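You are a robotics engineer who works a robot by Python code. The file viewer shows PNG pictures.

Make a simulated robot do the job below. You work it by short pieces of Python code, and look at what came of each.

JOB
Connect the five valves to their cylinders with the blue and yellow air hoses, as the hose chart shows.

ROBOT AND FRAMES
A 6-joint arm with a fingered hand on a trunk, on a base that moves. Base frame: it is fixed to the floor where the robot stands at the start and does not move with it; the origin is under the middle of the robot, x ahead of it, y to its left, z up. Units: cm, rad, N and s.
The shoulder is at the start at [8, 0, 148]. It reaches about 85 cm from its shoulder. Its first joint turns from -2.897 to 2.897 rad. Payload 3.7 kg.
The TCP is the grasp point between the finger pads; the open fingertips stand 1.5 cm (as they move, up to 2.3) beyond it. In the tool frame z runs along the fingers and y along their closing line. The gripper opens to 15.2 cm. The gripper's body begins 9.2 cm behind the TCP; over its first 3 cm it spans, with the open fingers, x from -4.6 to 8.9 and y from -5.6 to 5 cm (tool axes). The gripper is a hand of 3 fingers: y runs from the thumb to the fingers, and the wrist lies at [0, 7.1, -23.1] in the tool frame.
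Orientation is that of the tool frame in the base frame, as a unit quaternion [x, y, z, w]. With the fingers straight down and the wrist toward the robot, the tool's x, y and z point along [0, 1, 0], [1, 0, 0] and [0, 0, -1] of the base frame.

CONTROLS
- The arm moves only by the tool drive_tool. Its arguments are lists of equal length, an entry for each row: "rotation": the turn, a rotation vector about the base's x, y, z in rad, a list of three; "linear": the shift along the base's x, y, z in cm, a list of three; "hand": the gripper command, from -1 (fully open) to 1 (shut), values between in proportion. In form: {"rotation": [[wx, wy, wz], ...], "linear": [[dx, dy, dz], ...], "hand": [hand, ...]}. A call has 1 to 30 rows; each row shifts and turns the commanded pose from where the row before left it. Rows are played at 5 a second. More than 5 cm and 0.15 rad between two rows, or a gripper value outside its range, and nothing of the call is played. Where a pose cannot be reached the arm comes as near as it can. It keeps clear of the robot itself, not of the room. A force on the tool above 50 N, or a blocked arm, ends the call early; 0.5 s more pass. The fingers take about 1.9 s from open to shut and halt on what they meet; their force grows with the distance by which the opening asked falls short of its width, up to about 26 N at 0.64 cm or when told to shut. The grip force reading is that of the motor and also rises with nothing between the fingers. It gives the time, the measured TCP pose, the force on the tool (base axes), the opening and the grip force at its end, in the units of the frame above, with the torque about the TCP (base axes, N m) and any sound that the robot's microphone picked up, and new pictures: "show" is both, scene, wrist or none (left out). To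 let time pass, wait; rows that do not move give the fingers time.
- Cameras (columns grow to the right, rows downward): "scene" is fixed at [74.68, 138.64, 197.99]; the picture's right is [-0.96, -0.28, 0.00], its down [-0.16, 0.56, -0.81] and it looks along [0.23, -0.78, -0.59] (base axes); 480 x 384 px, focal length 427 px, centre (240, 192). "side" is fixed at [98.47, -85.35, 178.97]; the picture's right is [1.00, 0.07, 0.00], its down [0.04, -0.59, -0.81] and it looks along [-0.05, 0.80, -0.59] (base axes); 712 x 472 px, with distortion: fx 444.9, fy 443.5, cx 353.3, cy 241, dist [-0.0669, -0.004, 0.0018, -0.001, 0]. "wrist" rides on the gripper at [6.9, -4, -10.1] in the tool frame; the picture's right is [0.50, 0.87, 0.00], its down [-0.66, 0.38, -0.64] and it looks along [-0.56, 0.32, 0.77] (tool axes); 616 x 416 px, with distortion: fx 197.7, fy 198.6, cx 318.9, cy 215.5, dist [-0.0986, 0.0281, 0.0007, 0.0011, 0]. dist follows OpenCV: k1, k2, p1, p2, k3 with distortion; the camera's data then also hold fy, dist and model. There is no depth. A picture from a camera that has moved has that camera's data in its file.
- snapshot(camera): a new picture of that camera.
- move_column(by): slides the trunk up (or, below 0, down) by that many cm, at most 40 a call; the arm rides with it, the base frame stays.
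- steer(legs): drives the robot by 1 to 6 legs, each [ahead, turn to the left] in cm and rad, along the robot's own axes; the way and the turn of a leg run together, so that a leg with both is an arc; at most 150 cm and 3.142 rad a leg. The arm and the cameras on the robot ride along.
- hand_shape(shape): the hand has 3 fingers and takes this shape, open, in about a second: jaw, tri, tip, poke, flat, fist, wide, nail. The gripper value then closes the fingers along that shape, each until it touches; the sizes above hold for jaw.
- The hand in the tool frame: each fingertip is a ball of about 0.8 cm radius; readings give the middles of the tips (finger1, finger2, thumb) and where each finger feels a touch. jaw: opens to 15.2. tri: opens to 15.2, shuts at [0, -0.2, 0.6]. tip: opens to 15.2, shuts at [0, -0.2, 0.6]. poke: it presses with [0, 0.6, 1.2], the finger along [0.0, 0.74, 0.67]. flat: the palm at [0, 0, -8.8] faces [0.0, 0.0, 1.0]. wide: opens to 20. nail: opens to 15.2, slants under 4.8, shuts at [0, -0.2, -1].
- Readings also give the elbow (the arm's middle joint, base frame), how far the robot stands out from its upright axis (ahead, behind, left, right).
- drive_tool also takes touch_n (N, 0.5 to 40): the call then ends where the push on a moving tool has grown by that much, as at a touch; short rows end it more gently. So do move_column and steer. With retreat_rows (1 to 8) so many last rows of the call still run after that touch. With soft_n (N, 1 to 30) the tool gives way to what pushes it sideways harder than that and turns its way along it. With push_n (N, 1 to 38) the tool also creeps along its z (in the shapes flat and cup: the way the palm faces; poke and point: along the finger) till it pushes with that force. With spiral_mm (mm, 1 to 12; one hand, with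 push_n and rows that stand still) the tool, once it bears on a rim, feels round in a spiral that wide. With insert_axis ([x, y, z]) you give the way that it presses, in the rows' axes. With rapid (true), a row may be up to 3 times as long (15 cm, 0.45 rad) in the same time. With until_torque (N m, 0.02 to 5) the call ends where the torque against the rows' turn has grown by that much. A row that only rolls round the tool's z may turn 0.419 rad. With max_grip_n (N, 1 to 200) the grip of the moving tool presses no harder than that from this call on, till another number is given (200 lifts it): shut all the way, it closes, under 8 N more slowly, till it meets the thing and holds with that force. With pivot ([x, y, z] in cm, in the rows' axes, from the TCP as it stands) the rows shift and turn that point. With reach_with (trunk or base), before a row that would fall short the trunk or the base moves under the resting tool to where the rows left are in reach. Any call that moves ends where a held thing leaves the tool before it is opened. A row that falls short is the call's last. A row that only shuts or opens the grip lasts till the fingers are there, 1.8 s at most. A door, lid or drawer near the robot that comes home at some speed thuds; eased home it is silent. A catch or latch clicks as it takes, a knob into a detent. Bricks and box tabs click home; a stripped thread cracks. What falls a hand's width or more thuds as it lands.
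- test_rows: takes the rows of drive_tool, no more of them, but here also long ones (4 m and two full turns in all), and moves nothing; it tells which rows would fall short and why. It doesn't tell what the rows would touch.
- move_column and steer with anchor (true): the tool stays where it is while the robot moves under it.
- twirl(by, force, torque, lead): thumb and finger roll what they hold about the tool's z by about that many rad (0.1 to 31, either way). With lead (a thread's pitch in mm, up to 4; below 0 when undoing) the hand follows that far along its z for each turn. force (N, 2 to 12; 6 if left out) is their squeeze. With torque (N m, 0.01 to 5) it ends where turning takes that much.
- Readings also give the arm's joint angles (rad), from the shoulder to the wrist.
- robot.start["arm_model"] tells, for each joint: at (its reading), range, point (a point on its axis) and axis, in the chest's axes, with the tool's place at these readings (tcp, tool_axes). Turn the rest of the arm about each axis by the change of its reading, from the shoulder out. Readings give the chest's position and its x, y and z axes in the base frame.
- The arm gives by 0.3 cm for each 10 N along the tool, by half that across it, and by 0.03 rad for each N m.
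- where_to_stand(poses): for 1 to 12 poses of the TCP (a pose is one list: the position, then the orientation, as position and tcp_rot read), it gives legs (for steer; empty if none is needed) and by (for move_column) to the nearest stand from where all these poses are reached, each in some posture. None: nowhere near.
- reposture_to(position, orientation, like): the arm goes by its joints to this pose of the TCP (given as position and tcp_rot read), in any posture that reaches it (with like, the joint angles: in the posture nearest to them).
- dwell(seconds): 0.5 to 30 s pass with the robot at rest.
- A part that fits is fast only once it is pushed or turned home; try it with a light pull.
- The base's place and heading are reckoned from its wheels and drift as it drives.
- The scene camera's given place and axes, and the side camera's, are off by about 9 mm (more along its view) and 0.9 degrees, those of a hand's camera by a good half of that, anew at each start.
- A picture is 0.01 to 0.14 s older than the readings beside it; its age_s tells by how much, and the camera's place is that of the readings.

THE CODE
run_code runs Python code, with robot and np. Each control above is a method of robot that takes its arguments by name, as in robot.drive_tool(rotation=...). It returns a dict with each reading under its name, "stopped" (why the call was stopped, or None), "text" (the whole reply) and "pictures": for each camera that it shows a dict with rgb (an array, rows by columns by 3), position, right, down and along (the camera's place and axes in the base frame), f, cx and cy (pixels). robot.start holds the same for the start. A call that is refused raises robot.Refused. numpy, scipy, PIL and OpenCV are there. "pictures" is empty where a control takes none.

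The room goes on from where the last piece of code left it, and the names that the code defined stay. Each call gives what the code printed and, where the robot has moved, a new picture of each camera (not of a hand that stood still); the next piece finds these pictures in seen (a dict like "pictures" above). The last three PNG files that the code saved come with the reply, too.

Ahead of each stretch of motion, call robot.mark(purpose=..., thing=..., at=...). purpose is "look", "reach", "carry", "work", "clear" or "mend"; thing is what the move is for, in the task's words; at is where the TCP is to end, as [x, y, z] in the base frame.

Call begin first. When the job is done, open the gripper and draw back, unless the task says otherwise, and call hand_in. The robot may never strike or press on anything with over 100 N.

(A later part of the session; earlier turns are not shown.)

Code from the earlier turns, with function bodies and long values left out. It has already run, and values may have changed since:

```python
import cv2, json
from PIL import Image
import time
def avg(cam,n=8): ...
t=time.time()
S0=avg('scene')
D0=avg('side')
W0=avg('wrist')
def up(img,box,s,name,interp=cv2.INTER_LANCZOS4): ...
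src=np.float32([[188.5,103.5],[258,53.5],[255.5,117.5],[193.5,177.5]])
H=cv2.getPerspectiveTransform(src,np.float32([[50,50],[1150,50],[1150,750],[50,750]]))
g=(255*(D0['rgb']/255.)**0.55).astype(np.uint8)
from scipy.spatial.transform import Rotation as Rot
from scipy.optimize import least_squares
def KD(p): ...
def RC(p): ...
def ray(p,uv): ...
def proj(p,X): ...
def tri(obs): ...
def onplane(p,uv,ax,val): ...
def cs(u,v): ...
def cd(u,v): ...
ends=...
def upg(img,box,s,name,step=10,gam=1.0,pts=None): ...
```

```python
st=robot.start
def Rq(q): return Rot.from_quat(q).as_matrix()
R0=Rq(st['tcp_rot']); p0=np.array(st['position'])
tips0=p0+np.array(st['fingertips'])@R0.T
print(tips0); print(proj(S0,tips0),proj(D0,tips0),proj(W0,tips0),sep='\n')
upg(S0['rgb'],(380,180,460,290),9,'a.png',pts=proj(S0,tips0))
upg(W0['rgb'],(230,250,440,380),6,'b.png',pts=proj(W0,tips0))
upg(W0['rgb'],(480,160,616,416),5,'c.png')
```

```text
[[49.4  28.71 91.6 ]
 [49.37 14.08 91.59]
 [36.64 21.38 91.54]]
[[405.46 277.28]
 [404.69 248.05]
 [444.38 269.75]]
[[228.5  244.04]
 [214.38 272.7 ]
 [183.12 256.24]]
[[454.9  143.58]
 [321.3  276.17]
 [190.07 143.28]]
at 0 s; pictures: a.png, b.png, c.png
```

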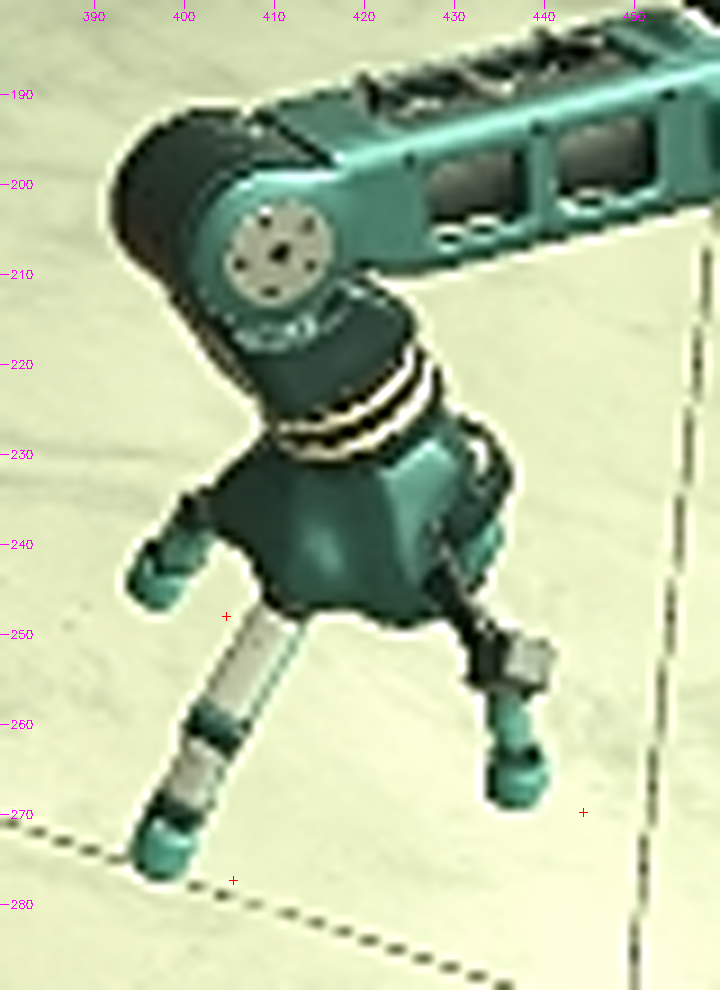

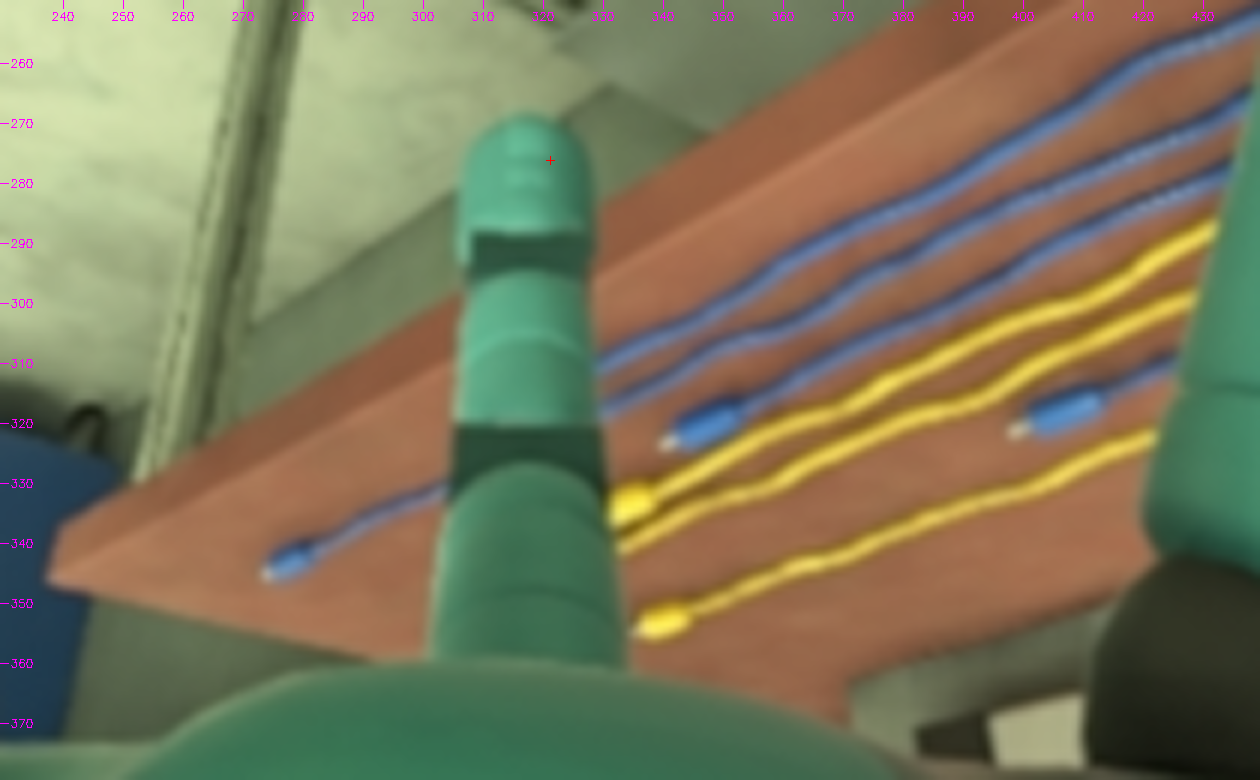

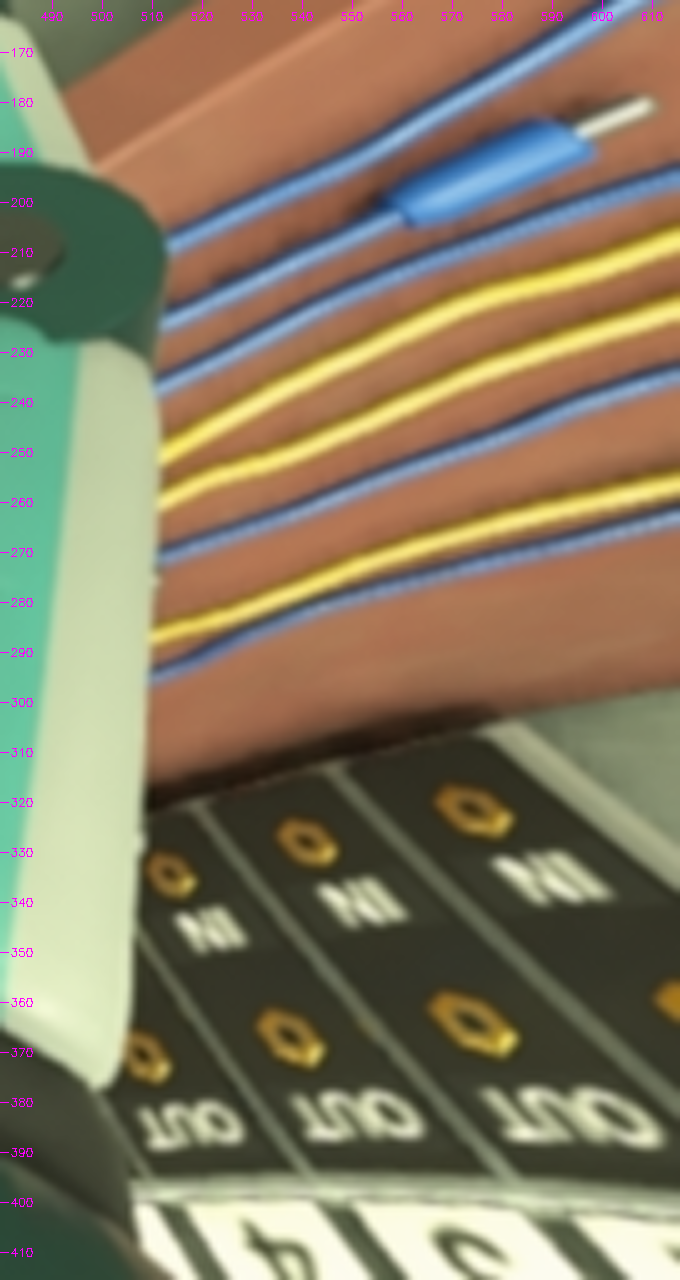

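```python
def corr(p,e):
    # e: rotvec (camera axes) + shift (camera axes)
    q=dict(p); R=RC(p); Rn=Rot.from_rotvec(e[:3]).as_matrix()@R
    q['right'],q['down'],q['along']=Rn; q['position']=p['position']+e[3:6]@R
    return q
cw=lambda u,v,x0,y0,s:np.array([x0+(u+.5)/s-.5,y0+(v+.5)/s-.5])
obs=[]  # (name, cam, uv, sigma)
for k,(a,b) in ends.items(): obs+=[(k,'S',a,.5),(k,'D',b,.5)]
obs+=[('B2L','W',cw(487,172,480,160,5),1),('B2R','W',cw(288,564,230,250,6),1),('B3R','W',cw(708,424,230,250,6),1),('B4R','W',cw(1065,412,230,250,6),1),('Y3R','W',cw(663,623,230,250,6),1)]
obs+=[('f0','S',cw(163,853,380,180,9),.7),('f1','S',cw(153,587,380,180,9),.7),('f2','S',cw(517,783,380,180,9),.7),
      ('f0','D',cw(630,603,140,160,7),.7),('f1','D',cw(528,810,140,160,7),.7),('f2','D',cw(305,690,140,160,7),.7),
      ('f0','W',(454,146),3),('f1','W',(317.3,278),1.5),('f2','W',(184,144),3)]
obs+=[('tFR','S',cw(1238,695,70,0,4),.7),('tFR','W',cw(47,580,230,250,6),1)]
obs+=[('pTR','S',cw(846,130,70,0,4),.7),('pTR','D',cw(355,650,330,40,3),.7),('pTL','S',cw(256,553,70,0,4),.7),('pTL','D',cw(421,59,330,40,3),.7)]
obs+=[('1IN','S',cw(466,826,160,115,7),.7),('1IN','W',cw(473,811,480,160,5),1),('2IN','S',cw(511,766,160,115,7),.7),('2IN','W',cw(307,842,480,160,5),1),
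      ('3IN','S',cw(553,707,160,115,7),.7),('3IN','W',cw(171,875,480,160,5),1),('2OUT','S',cw(509,670,160,115,7),.7),('2OUT','W',cw(473,1023,480,160,5),1),
      ('3OUT','S',cw(553,614,160,115,7),.7),('3OUT','W',cw(290,1039,480,160,5),1)]
C0={'S':S0,'D':D0,'W':W0}
names=sorted({o[0] for o in obs if o[0][0]!='f'})
X0=np.array([tri([(C0[c],uv) for n,c,uv,s in obs if n==k])[0] for k in names])
def res(x):
    E=x[:18].reshape(3,6); X=dict(zip(names,x[19:].reshape(-1,3)))
    for i in range(3): X['f%d'%i]=tips0[i]
    C={c:corr(C0[c],E[i]) for i,c in enumerate('SDW')}
    r=[(proj(C[c],X[n])-uv)/s for n,c,uv,s in obs]
    r+=[E[0,:3]/.012,E[1,:3]/.012,E[2,:3]/.007,E[0,3:]/.8,E[1,3:]/.8,E[2,3:]/.4]
    r+=[[(X[k][2]-x[18])/.05 for k in ends],[(X['pTR'][2]-X['pTL'][2])/.1],[(X['tFR'][2]-x[18]+.8)/.15],[(X['1IN'][2]-X['3IN'][2])/.05,(X['1IN'][2]-X['2IN'][2])/.05,(X['2OUT'][2]-X['3OUT'][2])/.05]]
    return np.concatenate(r)
sol=least_squares(res,np.r_[np.zeros(18),82.8,X0.ravel()],loss='soft_l1')
E=sol.x[:18].reshape(3,6); print(E[:,:3]*57.3,E[:,3:],sol.x[18],sol.cost,sep='\n')
X=dict(zip(names,sol.x[19:].reshape(-1,3)))
S=corr(S0,E[0]);D=corr(D0,E[1]);W=corr(W0,E[2])
d=X['pTL']-X['pTR']; yaw=np.arctan2(-d[0],d[1]); print('yaw',yaw,np.degrees(yaw),np.linalg.norm(d))
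org=(X['pTL']+X['pTR'])/2; org[2]=0
RT=Rot.from_rotvec([0,0,yaw]).as_matrix()
toT=lambda P:(np.asarray(P)-org)@RT
frT=lambda P:np.asarray(P)@RT.T+org
for k in names: print(k,X[k],toT(X[k]))
print('robot',toT([0,0,0]))
```

```text
[[ 0.33 -0.92  0.09]
 [-0.35  0.03  0.14]
 [-0.24 -0.72  0.08]]
[[ 0.09  0.26  0.7 ]
 [-0.17  0.17  0.03]
 [ 0.1  -0.07  0.07]]
82.80791197875894
8.952701361329709
yaw -0.1716908083407482 -9.837158699114385 100.38277078183073
1IN [112.23  19.05  86.42] [-5.17 11.49 86.42]
2IN [111.23  13.54  86.41] [-5.21  5.89 86.41]
2OUT [111.47  13.34  92.81] [-4.95  5.73 92.81]
3IN [110.36   7.97  86.42] [-5.12  0.25 86.42]
3OUT [110.53   7.74  92.81] [-4.92  0.06 92.81]
B1L [76.34 53.6  82.81] [-46.44  39.39  82.81]
B1R [ 64.54 -14.8   82.8 ] [-46.38 -30.01  82.8 ]
B2L [76.16 33.96 82.8 ] [-43.26  20.01  82.8 ]
B2R [ 63.79 -34.49  82.81] [-43.75 -49.54  82.81]
B3L [84.13 58.1  82.81] [-39.53  45.16  82.81]
B3R [ 71.69 -10.21  82.81] [-40.12 -24.27  82.81]
B4L [97.56 65.49 82.8 ] [-27.56  54.73  82.8 ]
B4R [84.13 -2.6  82.81] [-29.15 -14.65  82.81]
B5L [107.23  69.91  82.8 ] [-18.78  60.74  82.8 ]
B5R [95.41  1.33 82.81] [-18.72  -8.85  82.81]
Y1L [85.74 49.16 82.81] [-36.42  36.62  82.81]
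Y1R [ 73.73 -19.04  82.81] [-36.6  -32.62  82.81]
Y2L [87.98 41.   82.82] [-32.82  28.97  82.82]
Y2R [ 76.21 -27.3   82.81] [-32.75 -40.33  82.81]
Y3L [97.82 35.   82.81] [-22.1   24.74  82.81]
Y3R [ 85.72 -33.31  82.82] [-22.35 -44.63  82.82]
pTL [123.94  56.3  145.94] [ -0.    50.19 145.94]
pTR [106.79 -42.6  145.95] [  0.   -50.19 145.95]
tFR [ 54.69 -47.53  82.  ] [-50.49 -63.95  82.  ]
robot [-112.5   -26.46    0.  ]
at 0 s; pictures: none, as the robot has not moved
```

```python
def camT(p):
    q=dict(p); q['position']=toT(p['position'])
    for k in('right','down','along'): q[k]=p[k]@RT
    return q
ST,DT,WT=camT(S),camT(D),camT(W)
a=lambda u,v:cw(u,v,70,0,4)
b=lambda u,v:cw(u,v,330,40,3)
c=lambda u,v:cw(u,v,160,115,7)
e=lambda u,v:cw(u,v,400,180,5)
print('panel bottom L',onplane(ST,a(358,1228),2,82),onplane(ST,a(347,1222),2,82))
print('table back L',onplane(ST,a(52,1278),2,82),onplane(DT,b(503,537),2,82),'front L',onplane(DT,(331,197),2,82))
print('wall along',onplane(DT,e(512,1440),2,82),onplane(DT,e(503,700),2,82))
print('brace L foot',onplane(ST,a(236,1130),2,82),onplane(DT,e(440,336),2,82),onplane(DT,e(298,322),2,82))
print('brace L top',onplane(ST,a(298,910),0,1.5), 'R top',onplane(DT,e(203,878),0,1.5))
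for v in(-44,-45,-46,-47):print('brace R edge',v,onplane(DT,e(203,878),1,v),onplane(DT,e(398,1455),1,v))
print('Y5',onplane(DT,e(345,383),2,82.8),onplane(DT,e(358,1283),2,82.8))
print('Y4',onplane(DT,e(266,520),2,82.4),onplane(DT,e(262,680),2,82.4),onplane(DT,e(238,800),2,82.4),onplane(DT,e(232,945),2,82.4))
for n,uv in dict(LIFT_IN=(247,804),LIFT_OUT=(377,655),STOP_IN=(198,1129),STOP_OUT=(328,949),CL_OUT=(503,453),CL_IN=(606,334),IX_L=(706,267),IX_R=(791,169),EJ_L=(733,434),EJ_R=(810,323),o1=(463,733),i1=(466,826),o5=(633,508),i5=(634,590)).items():
    print(n,onplane(ST,c(*uv),0,-5.1))
print('cyl corner', onplane(DT,b(217,985),2,99),)
print('shelf', [onplane(ST,a(*q),2,z) for z in (85,95,105) for q in((1103,455),(835,403))])
print('left table',onplane(DT,b(27,452),2,78),onplane(DT,b(500,503),2,78))
print('leg',onplane(ST,a(1088,1155),2,0),onplane(WT,(285,201),2,0),onplane(WT,(474,0),2,0))
print('cart wheels',onplane(ST,a(1168,572),2,0),onplane(ST,a(1042,545),2,0))
print('wall floor',onplane(ST,a(965,612),2,0),onplane(ST,a(1010,553),2,0))
upg(S0['rgb'],(260,0,480,220),5,'a.png')
upg(D0['rgb'],(380,250,520,472),5,'b.png',gam=.6)
```

```text
panel bottom L [ 0.31 50.16 82.  ] [ 1.49 50.04 82.  ]
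table back L [19.67 65.11 82.  ] [19.73 64.6  82.  ] front L [-49.81  64.69  82.  ]
wall along [ 19.56 -39.29  82.  ] [19.67  7.25 82.  ]
brace L foot [16.04 45.88 82.  ] [15.86 44.08 82.  ] [ 5.56 43.3  82.  ]
brace L top [  1.5   49.88 116.31] R top [  1.5  -44.16 121.04]
brace R edge -44 [  1.51 -44.   120.86] [ 13.75 -44.    87.35]
brace R edge -45 [  1.46 -45.   122.02] [ 13.45 -45.    89.19]
brace R edge -46 [  1.41 -46.   123.19] [ 13.15 -46.    91.02]
brace R edge -47 [  1.35 -47.   124.35] [ 12.86 -47.    92.86]
Y5 [ 9.13 35.57 82.8 ] [ 12.41 -33.61  82.8 ]
Y4 [ 4.62 19.92 82.4 ] [ 5.33  5.12 82.4 ] [ 4.64 -4.8  82.4 ] [  5.12 -15.11  82.4 ]
LIFT_IN [ -5.1   33.54 105.1 ]
LIFT_OUT [ -5.1   20.81 104.88]
STOP_IN [-5.1  39.8  89.32]
STOP_OUT [-5.1  26.9  90.05]
CL_OUT [ -5.1    6.69 108.34]
CL_IN [ -5.1   -6.21 108.39]
IX_L [ -5.1  -20.66 104.94]
IX_R [ -5.1  -34.29 104.79]
EJ_L [ -5.1  -26.62  89.25]
EJ_R [ -5.1  -39.91  90.19]
o1 [-5.1  11.62 92.94]
i1 [-5.1  11.39 86.03]
o5 [ -5.1  -10.74  93.59]
i5 [ -5.1  -11.28  87.09]
cyl corner [ -5.41 -30.77  99.  ]
shelf [array([ -20.27, -115.93,   85.  ]), array([  22.28, -115.22,   85.  ]), array([-24.03, -94.71,  95.  ]), array([ 14.73, -94.06,  95.  ]), array([-27.79, -73.49, 105.  ]), array([  7.19, -72.91, 105.  ])]
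left table [-50.11  77.91  78.  ] [20.34 80.43 78.  ]
leg [-45.51 -60.23   0.  ] [-45.19 -60.58   0.  ] [-43.88  59.84   0.  ]
cart wheels [ -17.35 -241.99    0.  ] [  12.64 -241.51    0.  ]
wall floor [  19.61 -203.48    0.  ] [  18.38 -234.28    0.  ]
at 0 s; pictures: a.png, b.png
```

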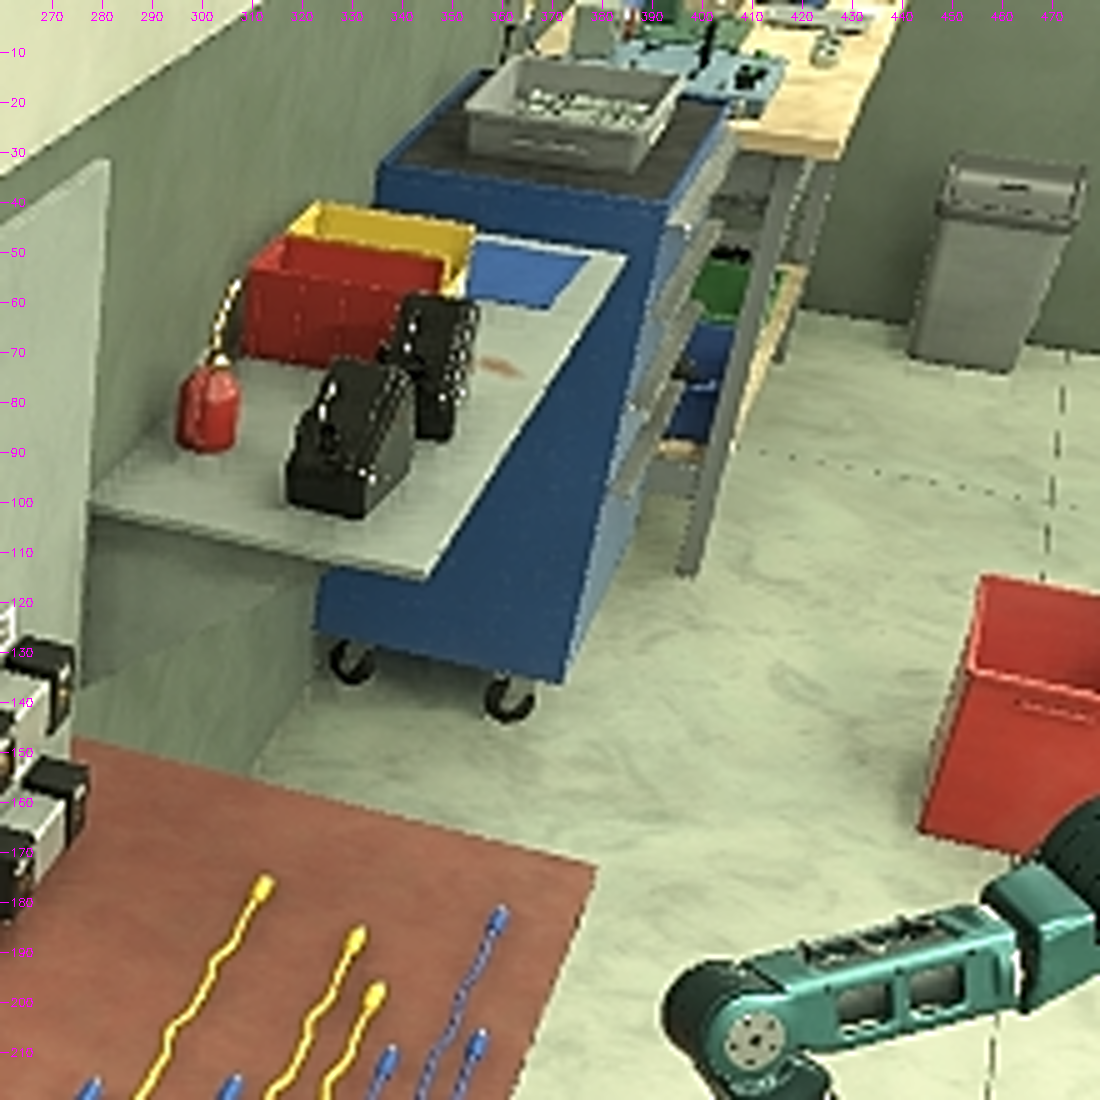

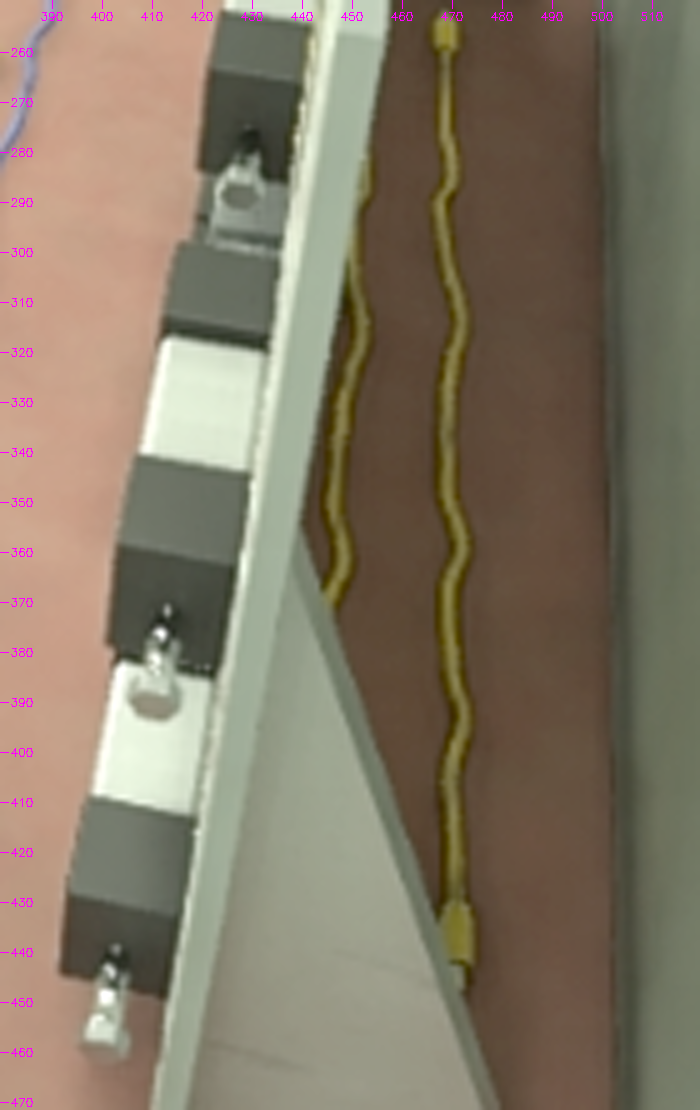

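```python
AM=st['arm_model']; JA=np.array(AM['at']); JP=np.array(AM['point']); JX=np.array(AM['axis']); JR=np.array(AM['range'])
JX=np.array([x/np.linalg.norm(x) if np.any(x) else x for x in JX])
TCP0=np.array(AM['tcp']); TA0=Rot.from_matrix(np.array(AM['tool_axes']).T).as_matrix()
IDX=[0,1,3,4,5,6]
def rodr(a,t):
    K=np.array([[0,-a[2],a[1]],[a[2],0,-a[0]],[-a[1],a[0],0]]); return np.eye(3)+np.sin(t)*K+(1-np.cos(t))*K@K
def fk(q):
    R=np.eye(3);t=np.zeros(3);pts=[];axs=[]
    for i in IDX:
        pts.append(R@JP[i]+t);axs.append(R@JX[i])
        Ri=rodr(JX[i],q[i]-JA[i]); t=t+R@(JP[i]-Ri@JP[i]); R=R@Ri
    return R@TCP0+t,R@TA0,np.array(pts),np.array(axs)
def ik(p,R,q0,it=40):
    q=np.array(q0,float)
    for k in range(it):
        pc,Rc,pts,axs=fk(q)
        e=np.r_[p-pc,25*Rot.from_matrix(R@Rc.T).as_rotvec()]
        n=np.linalg.norm(e)
        if n<0.01:break
        J=np.r_[np.cross(axs,pc-pts).T,25*axs.T]
        dq=J.T@np.linalg.solve(J@J.T+np.eye(6)*(1+0.2*n),e)
        m=np.abs(dq).max()
        if m>.4:dq*=.4/m
        q[IDX]+=dq; q=np.clip(q,JR[:,0],JR[:,1])
    return q,n
print(fk(np.zeros(7)))
# plug size
w=lambda u,v:cw(u,v,480,160,5)
A=onplane(WT,w(398,211),2,82.8);B=onplane(WT,w(577,137),2,82.8);Cc=onplane(WT,w(652,104),2,82.8)
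print(A,B,Cc,np.linalg.norm(B-A),np.linalg.norm(Cc-B))
mid=(A+B)/2; print(proj(WT,np.array([mid+[.45,0,.66],mid-[.45,0,.66]])),w(500,196),w(470,150))
ax=(B-A)/np.linalg.norm(B-A)
for uv in (w(500,196),w(470,148)):
    r=ray(WT,uv); n=np.cross(r,ax); n/=np.linalg.norm(n); print((mid-WT['position'])@n)
for uv in (w(615,110),w(622,127),w(300,246),w(307,263)):
    r=ray(WT,uv); n=np.cross(r,ax); n/=np.linalg.norm(n); print((mid-WT['position'])@n)
# under the table
print('sheet', [onplane(WT,q,1,v) for q,v in(((322,256),-58),((590,54),58))],[onplane(WT,(590,54),2,z) for z in(15,25,35,45)],[onplane(WT,(322,256),2,z) for z in(15,25,35,45)])
print('cross',onplane(WT,(286,229),1,-60.4),onplane(WT,(325,251),1,-60.4))
print('sheet side',onplane(WT,(590,54),1,58),onplane(WT,(597,108),1,58))
upg(W0['rgb'],(260,0,616,290),3,'a.png',step=20)
upg(D0['rgb'],(0,100,240,472),3,'b.png',step=20,gam=.7)
```

```text
(array([ 17.4,  -0. , -82.5]), array([[ 0.  ,  0.77,  0.64],
       [ 1.  , -0.  ,  0.  ],
       [ 0.  ,  0.64, -0.77]]), array([[  8.  ,  -0.01,   9.83],
       [  8.  ,  -0.01,   0.01],
       [ 11.5 ,  -0.01, -34.12],
       [  8.  ,  -0.  , -42.49],
       [  7.99,  -0.01, -60.29],
       [  8.  ,  -0.  , -67.29]]), array([[ 0.,  0., -1.],
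       [-0., -1., -0.],
       [-0., -1., -0.],
       [ 0.,  0., -1.],
       [-0., -1., -0.],
       [ 0.,  0., -1.]]))
[-43.45  18.3   82.8 ] [-43.13  21.45  82.8 ] [-43.18  22.54  82.8 ] 3.1710447201821106 1.091463891341703
[[582.65 199.53]
 [569.32 190.04]] [579.6 198.8] [573.6 189.6]
-0.5915212867414581
0.6895848728353566
0.24881676170904005
-0.14869911942085925
0.20132882474169003
-0.25536734310192616
sheet [array([-17.35, -58.  ,  30.98]), array([-19.71,  58.  ,  34.37])] [array([-3.37, 72.23, 15.  ]), array([-11.81,  64.88,  25.  ]), array([-20.25,  57.54,  35.  ]), array([-28.69,  50.19,  45.  ])] [array([ -3.96, -72.92,  15.  ]), array([-12.34, -63.59,  25.  ]), array([-20.71, -54.25,  35.  ]), array([-29.08, -44.92,  45.  ])]
cross [-41.3  -60.4   23.05] [-12.61 -60.4   23.26]
sheet side [-19.71  58.    34.37] [-0.04 58.   34.67]
at 0 s; pictures: a.png, b.png
```

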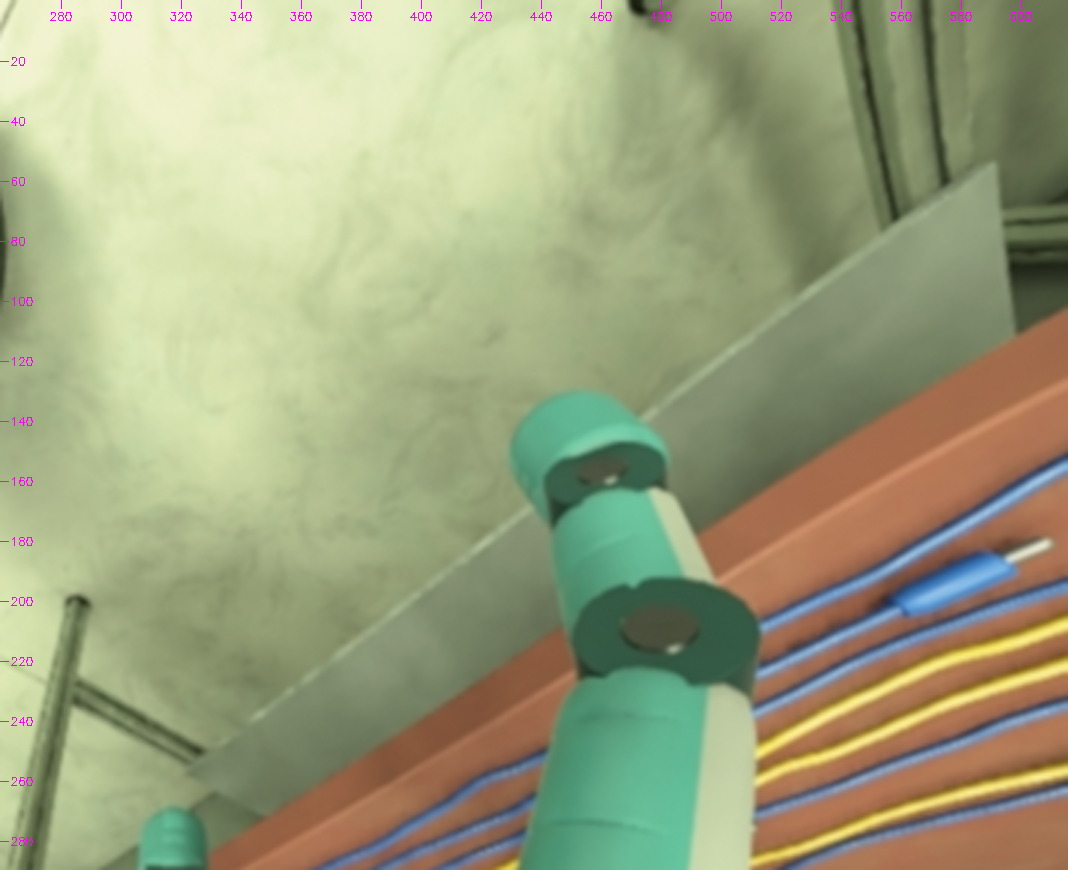

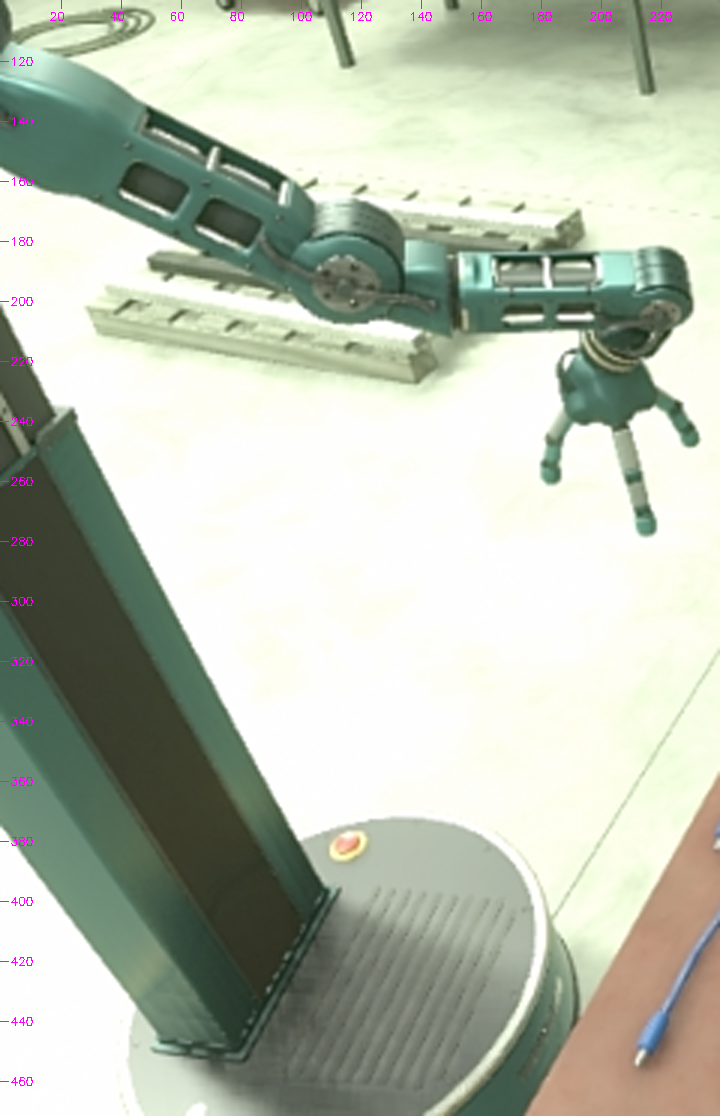

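```python
def draw(p,polys,box,s,name,gam=.8,col=(255,0,0)):
    x0,y0,x1,y1=box
    g=(255*(p['rgb']/255.)**gam).astype(np.uint8)
    im=cv2.resize(g[y0:y1,x0:x1],None,fx=s,fy=s,interpolation=cv2.INTER_CUBIC).copy()
    for P in polys:
        P=np.array(P,float)
        P=np.concatenate([np.linspace(P[i],P[i+1],8) for i in range(len(P)-1)])
        Pc=(P-p['position'])@RC(p).T
        ok=(Pc[:,2]>1)&(np.hypot(Pc[:,0],Pc[:,1])<2.3*Pc[:,2])
        uv=(proj(p,P)-[x0,y0]+.5)*s-.5
        for i in range(len(P)-1):
            if ok[i] and ok[i+1]: cv2.line(im,tuple(np.round(uv[i]*8).astype(int)),tuple(np.round(uv[i+1]*8).astype(int)),col,1,cv2.LINE_AA,3)
    if name: Image.fromarray(im).save(name)
    return im
th=np.linspace(0,2*np.pi,50)
circ=lambda r,z,cx=0,cy=0:np.c_[cx+r*np.cos(th),cy+r*np.sin(th),np.full(50,z)]
draw(D,[circ(27,0),circ(27,24)],(0,280,240,472),4,'a.png')
draw(S,[circ(27,0),circ(27,24)],(380,280,480,384),6,'b.png')
draw(W,[circ(27,0),circ(27,24)],(0,0,300,180),3,'c.png')
f=lambda u,v:cw(u,v,0,100,3)
for z in (20,24,28): print(z,onplane(D,f(152,1050),2,z),onplane(D,f(245,1060),2,z),onplane(D,f(340,890),2,z),onplane(W,(153,20),2,z),onplane(W,(152,104),2,z))
g=lambda u,v:cw(u,v,260,0,5)
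for z in (86,88,90): print('shelf',z,onplane(ST,g(427,572),2,z),onplane(ST,g(92,497),2,z),onplane(ST,g(627,255),2,z),onplane(ST,g(165,418),2,z))
print('red bin',onplane(ST,g(922,832),2,0))
print('wall dado S',[onplane(ST,a(*q),0,u) for u in(20,22) for q in((0,643),(970,2))])
print('wall dado D',[onplane(DT,b(*q),0,u) for u in(20,22) for q in((558,0),(690,365))])
```

```text
20 [-22.02 -10.23  20.  ] [ -9.11 -10.02  20.  ] [-8.99 15.33 20.  ] [-7.84 11.66 20.  ] [ -7.7  -14.38  20.  ]
24 [-18.99 -12.12  24.  ] [ -6.41 -11.92  24.  ] [-6.29 12.79 24.  ] [-5.45 12.46 24.  ] [ -5.32 -12.3   24.  ]
28 [-15.96 -14.02  28.  ] [ -3.7  -13.81  28.  ] [-3.59 10.25 28.  ] [-3.07 13.27 28.  ] [ -2.94 -10.23  28.  ]
shelf 86 [ -20.66 -112.88   86.  ] [  22.49 -114.93   86.  ] [ -20.8  -242.56   86.  ] [  23.02 -143.46   86.  ]
shelf 88 [ -21.41 -108.65   88.  ] [  20.96 -110.66   88.  ] [ -21.55 -236.     88.  ] [  21.48 -138.68   88.  ]
shelf 90 [ -22.16 -104.42   90.  ] [  19.43 -106.4    90.  ] [ -22.3  -229.45   90.  ] [  19.95 -133.91   90.  ]
red bin [ -90.1  -233.19    0.  ]
wall dado S [array([ 20.  ,  53.76, 135.9 ]), array([  20.  , -159.2 ,  135.82]), array([ 22.  ,  52.09, 134.41]), array([  22.  , -166.03,  134.33])]
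wall dado D [array([ 20.  , 133.89, 137.18]), array([ 20.  ,  -6.07, 140.5 ]), array([ 22.  , 155.54, 133.23]), array([ 22.  ,   2.27, 136.86])]
at 0 s; pictures: a.png, b.png, c.png
```

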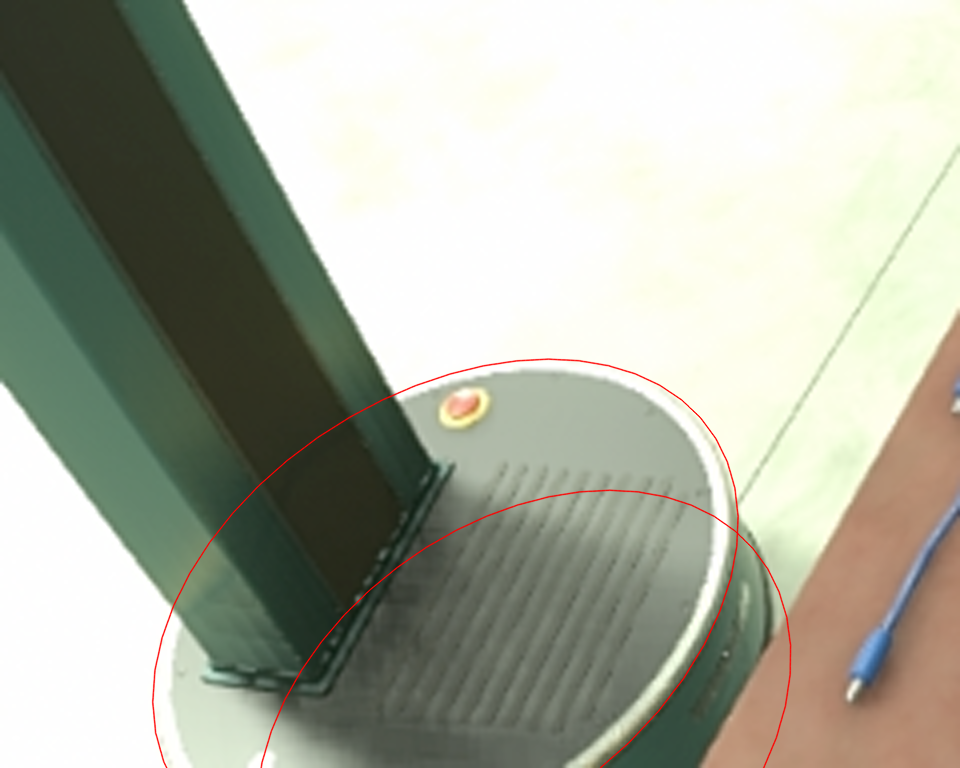

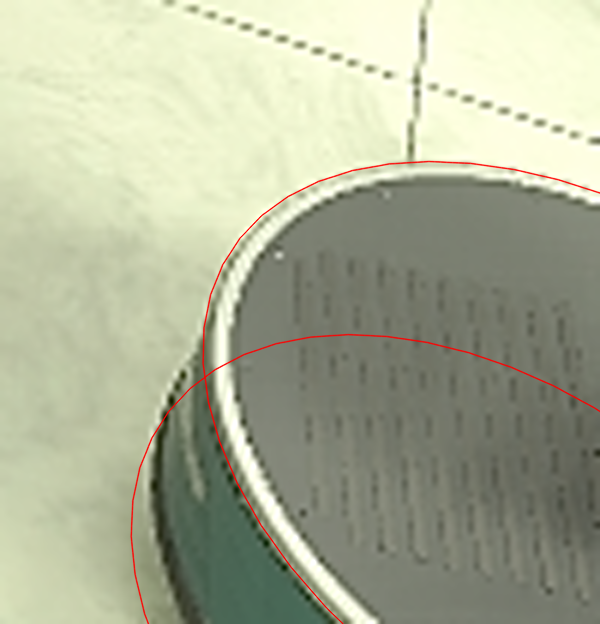

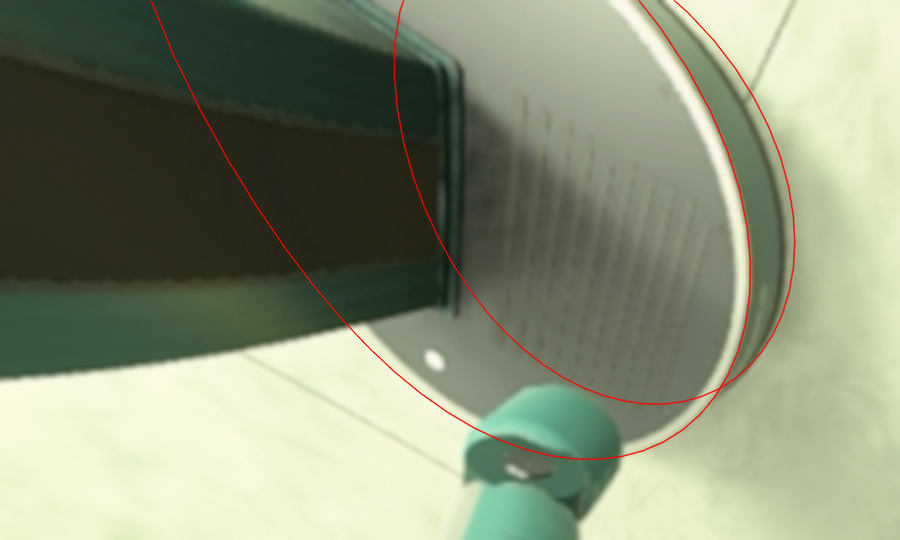

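```python
lib=r'''
import numpy as np, cv2
from scipy.spatial.transform import Rotation as Rot, RotationSpline
from scipy.interpolate import CubicSpline, PchipInterpolator
Rz=lambda a:Rot.from_rotvec([0,0,a]).as_matrix()
rv=lambda v:Rot.from_rotvec(v).as_matrix()
rad=np.radians
ZT=82.0
def Rdown(psi,tu=0,tv=0):
    # fingers down, wrist side at azimuth psi; the hand leans by tu toward +u and tv toward +v (deg)
    y=np.array([np.cos(rad(psi)),np.sin(rad(psi)),0]);z=np.array([0,0,-1.]);R=np.c_[np.cross(y,z),y,z]
    return rv([-rad(tv),rad(tu),0])@R
def Rpen(az,al,roll=-120):
    d=np.array([np.cos(rad(az)),np.sin(rad(az)),0]);Z=np.array([0,0,1.])
    z=np.sin(rad(al))*d-np.cos(rad(al))*Z; y=-np.cos(rad(al))*d-np.sin(rad(al))*Z
    return np.c_[np.cross(y,z),y,z]@Rz(rad(roll))
def sbox(P,lo,hi):
    lo=np.array(lo,float);hi=np.array(hi,float);d=np.abs(P-(lo+hi)/2)-(hi-lo)/2
    return np.linalg.norm(np.maximum(d,0),axis=1)+np.minimum(d.max(1),0)
WALL=21.3
BOX={'table':([-50.5,-65,78],[19.7,65,82]),'panel':([0,-50.2,82],[1.6,50.2,146]),'shelf':([-22,-240,84],[22,-106,90]),'shelfstuff':([-15,-200,88],[20,-118,112]),
 'valves':([-5.3,-14.5,83],[0,14.5,100.5]),'LIFT':([-5.3,18,102],[0,42,109]),'STOP':([-5.3,24,86],[0,48,94]),'CLAMP':([-5.3,-15,105],[0,9.5,112]),
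 'INDEX':([-5.3,-42,102],[0,-18,109]),'EJECT':([-5.3,-48,86],[0,-24,94])}
def sdf(P):
    out={k:sbox(P,*b) for k,b in BOX.items()}
    out['wall']=WALL-P[:,0]
    n=np.array([39,14.5]);n=n/np.linalg.norm(n)
    ds=(P[:,0]-1.5)*n[0]+(P[:,2]-121.5)*n[1]; dv=np.abs(np.abs(P[:,1])-45)-1.1
    dd=np.c_[ds,dv,1.5-P[:,0]]
    out['brace']=np.linalg.norm(np.maximum(dd,0),axis=1)+np.minimum(dd.max(1),0)
    return out
FAZ=rad(np.array([30,150,-90]))
def hand_sph(r=2.5):
    L=[]
    for a in FAZ:
        e=np.array([np.cos(a),np.sin(a),0])
        for rr,z,s in((r,.6,.8),(r+.2,-1.2,.95),(r*.6+2.0,-4.6,1.1),(3.7,-7.5,1.2),(3.7,-10.5,1.5)): L.append([*(e*rr+[0,0,z]),s])
    L+=[[0,0,-12,4.2],[6.9,-4,-10.6,2.4],[0,2.5,-17.7,4.0],[0,7.1,-23.1,4.6]]
    return np.array(L)
def body(p,R,q,chest,r=2.5):
    c,Rc=chest; H=hand_sph(r); P=p+H[:,:3]@R.T; s=H[:,3]; nm=['tip' if(i<15 and i%5==0) else 'fing' if i<15 else ['palm','cam','flange','wrist'][i-15] for i in range(len(H))]
    if q is not None:
        pts=fk(q)[2]@Rc.T+c
        F=np.linspace(pts[3],pts[4],7)[:-1];U=np.linspace(pts[1],pts[2],7)
        P=np.r_[P,F,U]; s=np.r_[s,[4.2]*6,[7,7,6,6,5.5,5.5,5.8]]; nm+=['fore']*6+['upper']*7
    return P,s,nm
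def clear(p,R,q,chest,r=2.5,n=2,skip=(('tip','table'),)):
    P,s,nm=body(p,R,q,chest,r); best={}
    for k,d in sdf(P).items():
        for i,x in enumerate(d-s):
            key=(nm[i],k)
            if key in skip: continue
            if x<best.get(key,99):best[key]=x
    return [(round(float(v),1),)+k for k,v in sorted(best.items(),key=lambda t:t[1])[:n]]
def ikT(p,R,chest,q0):
    c,Rc=chest; return ik((np.asarray(p,float)-c)@Rc,Rc.T@R,q0)
def ikg(p,R,chest):
    c,Rc=chest; w=(np.asarray(p,float)+R@[0,7.1,-23.1]-c)@Rc-[8,0,0]; best=None
    for q5 in(0,-1.2,1.2):
        for q7 in(0,-2,2):
            q,e=ikT(p,R,chest,[-np.arctan2(w[1],w[0]),.7,0,.9,q5,-1,q7])
            sc=e+(5 if q[5]>0 else 0)
            if best is None or sc<best[0]:best=(sc,q,e)
            if sc<.02:return q,e
    return best[1],best[2]
mkchest=lambda u,v,h,z:(np.array([u,v,z],float),Rz(rad(h)))
'''
open('lib.py','w').write(lib); exec(lib)
for zc in(148,138,132,128):
  ch=mkchest(-7.5,-91,0,zc); print('chest',zc)
  for nm,p,R in(('travel',[2,-64,110],Rdown(-60)),('entry',[11,-60,110],Rdown(-60)),('over',[11.5,-45,108],Rdown(-60)),('in',[11.5,-34,106],Rdown(-60)),('Y5',[12.4,-33.6,83.4],Rdown(-60,-3)),('Y4',[5.3,-33,83.5],Rdown(-60,9)),('Y4far',[5.3,-27,83.5],Rdown(-60,9))):
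    q,e=ikg(p,R,ch); print('  ',nm,q,round(e,2),clear(np.array(p),R,q,ch,n=3))
```

```text
chest 148
   travel [-1.33 -0.    0.    2.52  0.49 -1.93  2.7 ] 0.0 [(5.8, 'cam', 'panel'), (9.1, 'fing', 'panel'), (9.3, 'cam', 'brace')]
   entry [-1.06  0.17  0.    2.29  0.64 -1.97  2.51] 0.0 [(2.2, 'wrist', 'wall'), (3.5, 'fore', 'wall'), (3.9, 'cam', 'wall')]
   over [-1.22  0.48  0.    1.69  0.52 -1.66  2.45] 0.0 [(1.7, 'wrist', 'wall'), (2.7, 'tip', 'brace'), (2.9, 'fore', 'wall')]
   in [-1.29  0.79  0.    1.02  0.5  -1.31  2.33] 0.0 [(1.7, 'wrist', 'wall'), (2.9, 'fore', 'wall'), (3.4, 'cam', 'wall')]
   Y5 [-1.3   0.83  0.    0.15  0.72 -0.52  1.82] 7.25 [(1.6, 'fing', 'table'), (2.0, 'wrist', 'wall'), (2.8, 'fore', 'brace')]
   Y4 [-1.35  0.82  0.    0.14  0.95 -0.57  1.78] 7.56 [(0.5, 'fore', 'brace'), (1.3, 'fing', 'table'), (1.4, 'palm', 'panel')]
   Y4far [-1.38  0.68  0.    0.53  0.68 -0.66  2.11] 11.46 [(-0.1, 'fore', 'brace'), (1.3, 'fing', 'table'), (1.4, 'palm', 'panel')]
chest 138
   travel [-1.31  0.39  0.    2.57  0.7  -2.01  3.  ] 11.74 [(5.8, 'cam', 'panel'), (9.1, 'fing', 'panel'), (9.3, 'cam', 'brace')]
   entry [-1.04  0.48  0.    2.43  0.85 -2.01  2.86] 10.31 [(2.2, 'wrist', 'wall'), (2.6, 'fore', 'wall'), (3.9, 'cam', 'wall')]
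   over [-1.22  0.65  0.    1.82  0.55 -1.92  2.61] 0.0 [(1.7, 'wrist', 'wall'), (2.7, 'tip', 'brace'), (2.7, 'fore', 'wall')]
   in [-1.29  0.88  0.    1.22  0.48 -1.57  2.47] 0.0 [(1.7, 'wrist', 'wall'), (2.8, 'fore', 'wall'), (3.4, 'cam', 'wall')]
   Y5 [-1.3   1.02  0.    0.03  0.72 -0.64  1.84] 1.33 [(1.6, 'fing', 'table'), (2.0, 'wrist', 'wall'), (2.6, 'fore', 'brace')]
   Y4 [-1.35  0.82  0.    0.47  0.75 -0.87  2.09] 1.84 [(-0.2, 'fore', 'brace'), (1.3, 'fing', 'table'), (1.4, 'palm', 'panel')]
   Y4far [-1.37  1.01  0.    0.11  0.81 -0.67  1.99] 6.72 [(-0.1, 'fore', 'brace'), (1.3, 'fing', 'table'), (1.4, 'palm', 'panel')]
chest 132
   travel [-1.22  0.77  0.    2.57  1.26 -2.01 -2.62] 20.1 [(5.8, 'cam', 'panel'), (6.0, 'upper', 'wall'), (7.0, 'fore', 'wall')]
   entry [-1.01  0.73  0.    2.43  1.14 -2.01 -3.  ] 15.65 [(1.3, 'fore', 'wall'), (1.5, 'upper', 'wall'), (2.2, 'wrist', 'wall')]
   over [-1.22  0.78  0.    1.85  0.59 -2.01  2.7 ] 1.43 [(1.7, 'wrist', 'wall'), (2.6, 'fore', 'wall'), (2.7, 'tip', 'brace')]
   in [-1.29  0.97  0.    1.26  0.48 -1.69  2.54] 0.0 [(1.7, 'wrist', 'wall'), (2.7, 'fore', 'wall'), (3.4, 'cam', 'wall')]
   Y5 [-1.3   0.81  0.    0.72  0.5  -1.06  2.19] 0.0 [(1.4, 'fore', 'brace'), (1.6, 'fing', 'table'), (2.0, 'wrist', 'wall')]
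   Y4 [-1.35  0.83  0.    0.66  0.69 -1.04  2.22] 0.01 [(-0.7, 'fore', 'brace'), (1.3, 'fing', 'table'), (1.4, 'palm', 'panel')]
   Y4far [-1.37  1.07  0.    0.17  0.77 -0.8   2.07] 4.12 [(-0.5, 'fore', 'brace'), (1.3, 'fing', 'table'), (1.4, 'palm', 'panel')]
chest 128
   travel [-1.2   0.97  0.    2.57  1.57 -2.01 -2.3 ] 21.0 [(4.0, 'upper', 'wall'), (5.6, 'fore', 'wall'), (5.8, 'cam', 'panel')]
   entry [-1.    0.88  0.    2.43  1.29 -2.01 -2.89] 17.15 [(-0.4, 'upper', 'wall'), (0.0, 'fore', 'wall'), (2.2, 'wrist', 'wall')]
   over [-1.22  0.87  0.    1.84  0.62 -2.01  2.76] 4.14 [(1.7, 'wrist', 'wall'), (2.4, 'fore', 'wall'), (2.7, 'tip', 'brace')]
   in [-1.29  1.05  0.    1.27  0.49 -1.76  2.57] 0.0 [(1.7, 'wrist', 'wall'), (2.7, 'fore', 'wall'), (3.4, 'cam', 'wall')]
   Y5 [-1.3   0.79  0.    0.91  0.47 -1.21  2.28] 0.0 [(0.9, 'fore', 'brace'), (1.6, 'fing', 'table'), (2.0, 'wrist', 'wall')]
   Y4 [-1.35  0.8   0.    0.87  0.64 -1.19  2.35] 0.0 [(-1.1, 'fore', 'brace'), (1.3, 'fing', 'table'), (1.4, 'palm', 'panel')]
   Y4far [-1.37  1.01  0.    0.46  0.65 -0.99  2.26] 2.59 [(-1.3, 'fore', 'brace'), (1.3, 'fing', 'table'), (1.4, 'palm', 'panel')]
at 0 s; pictures: none, as the robot has not moved
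```

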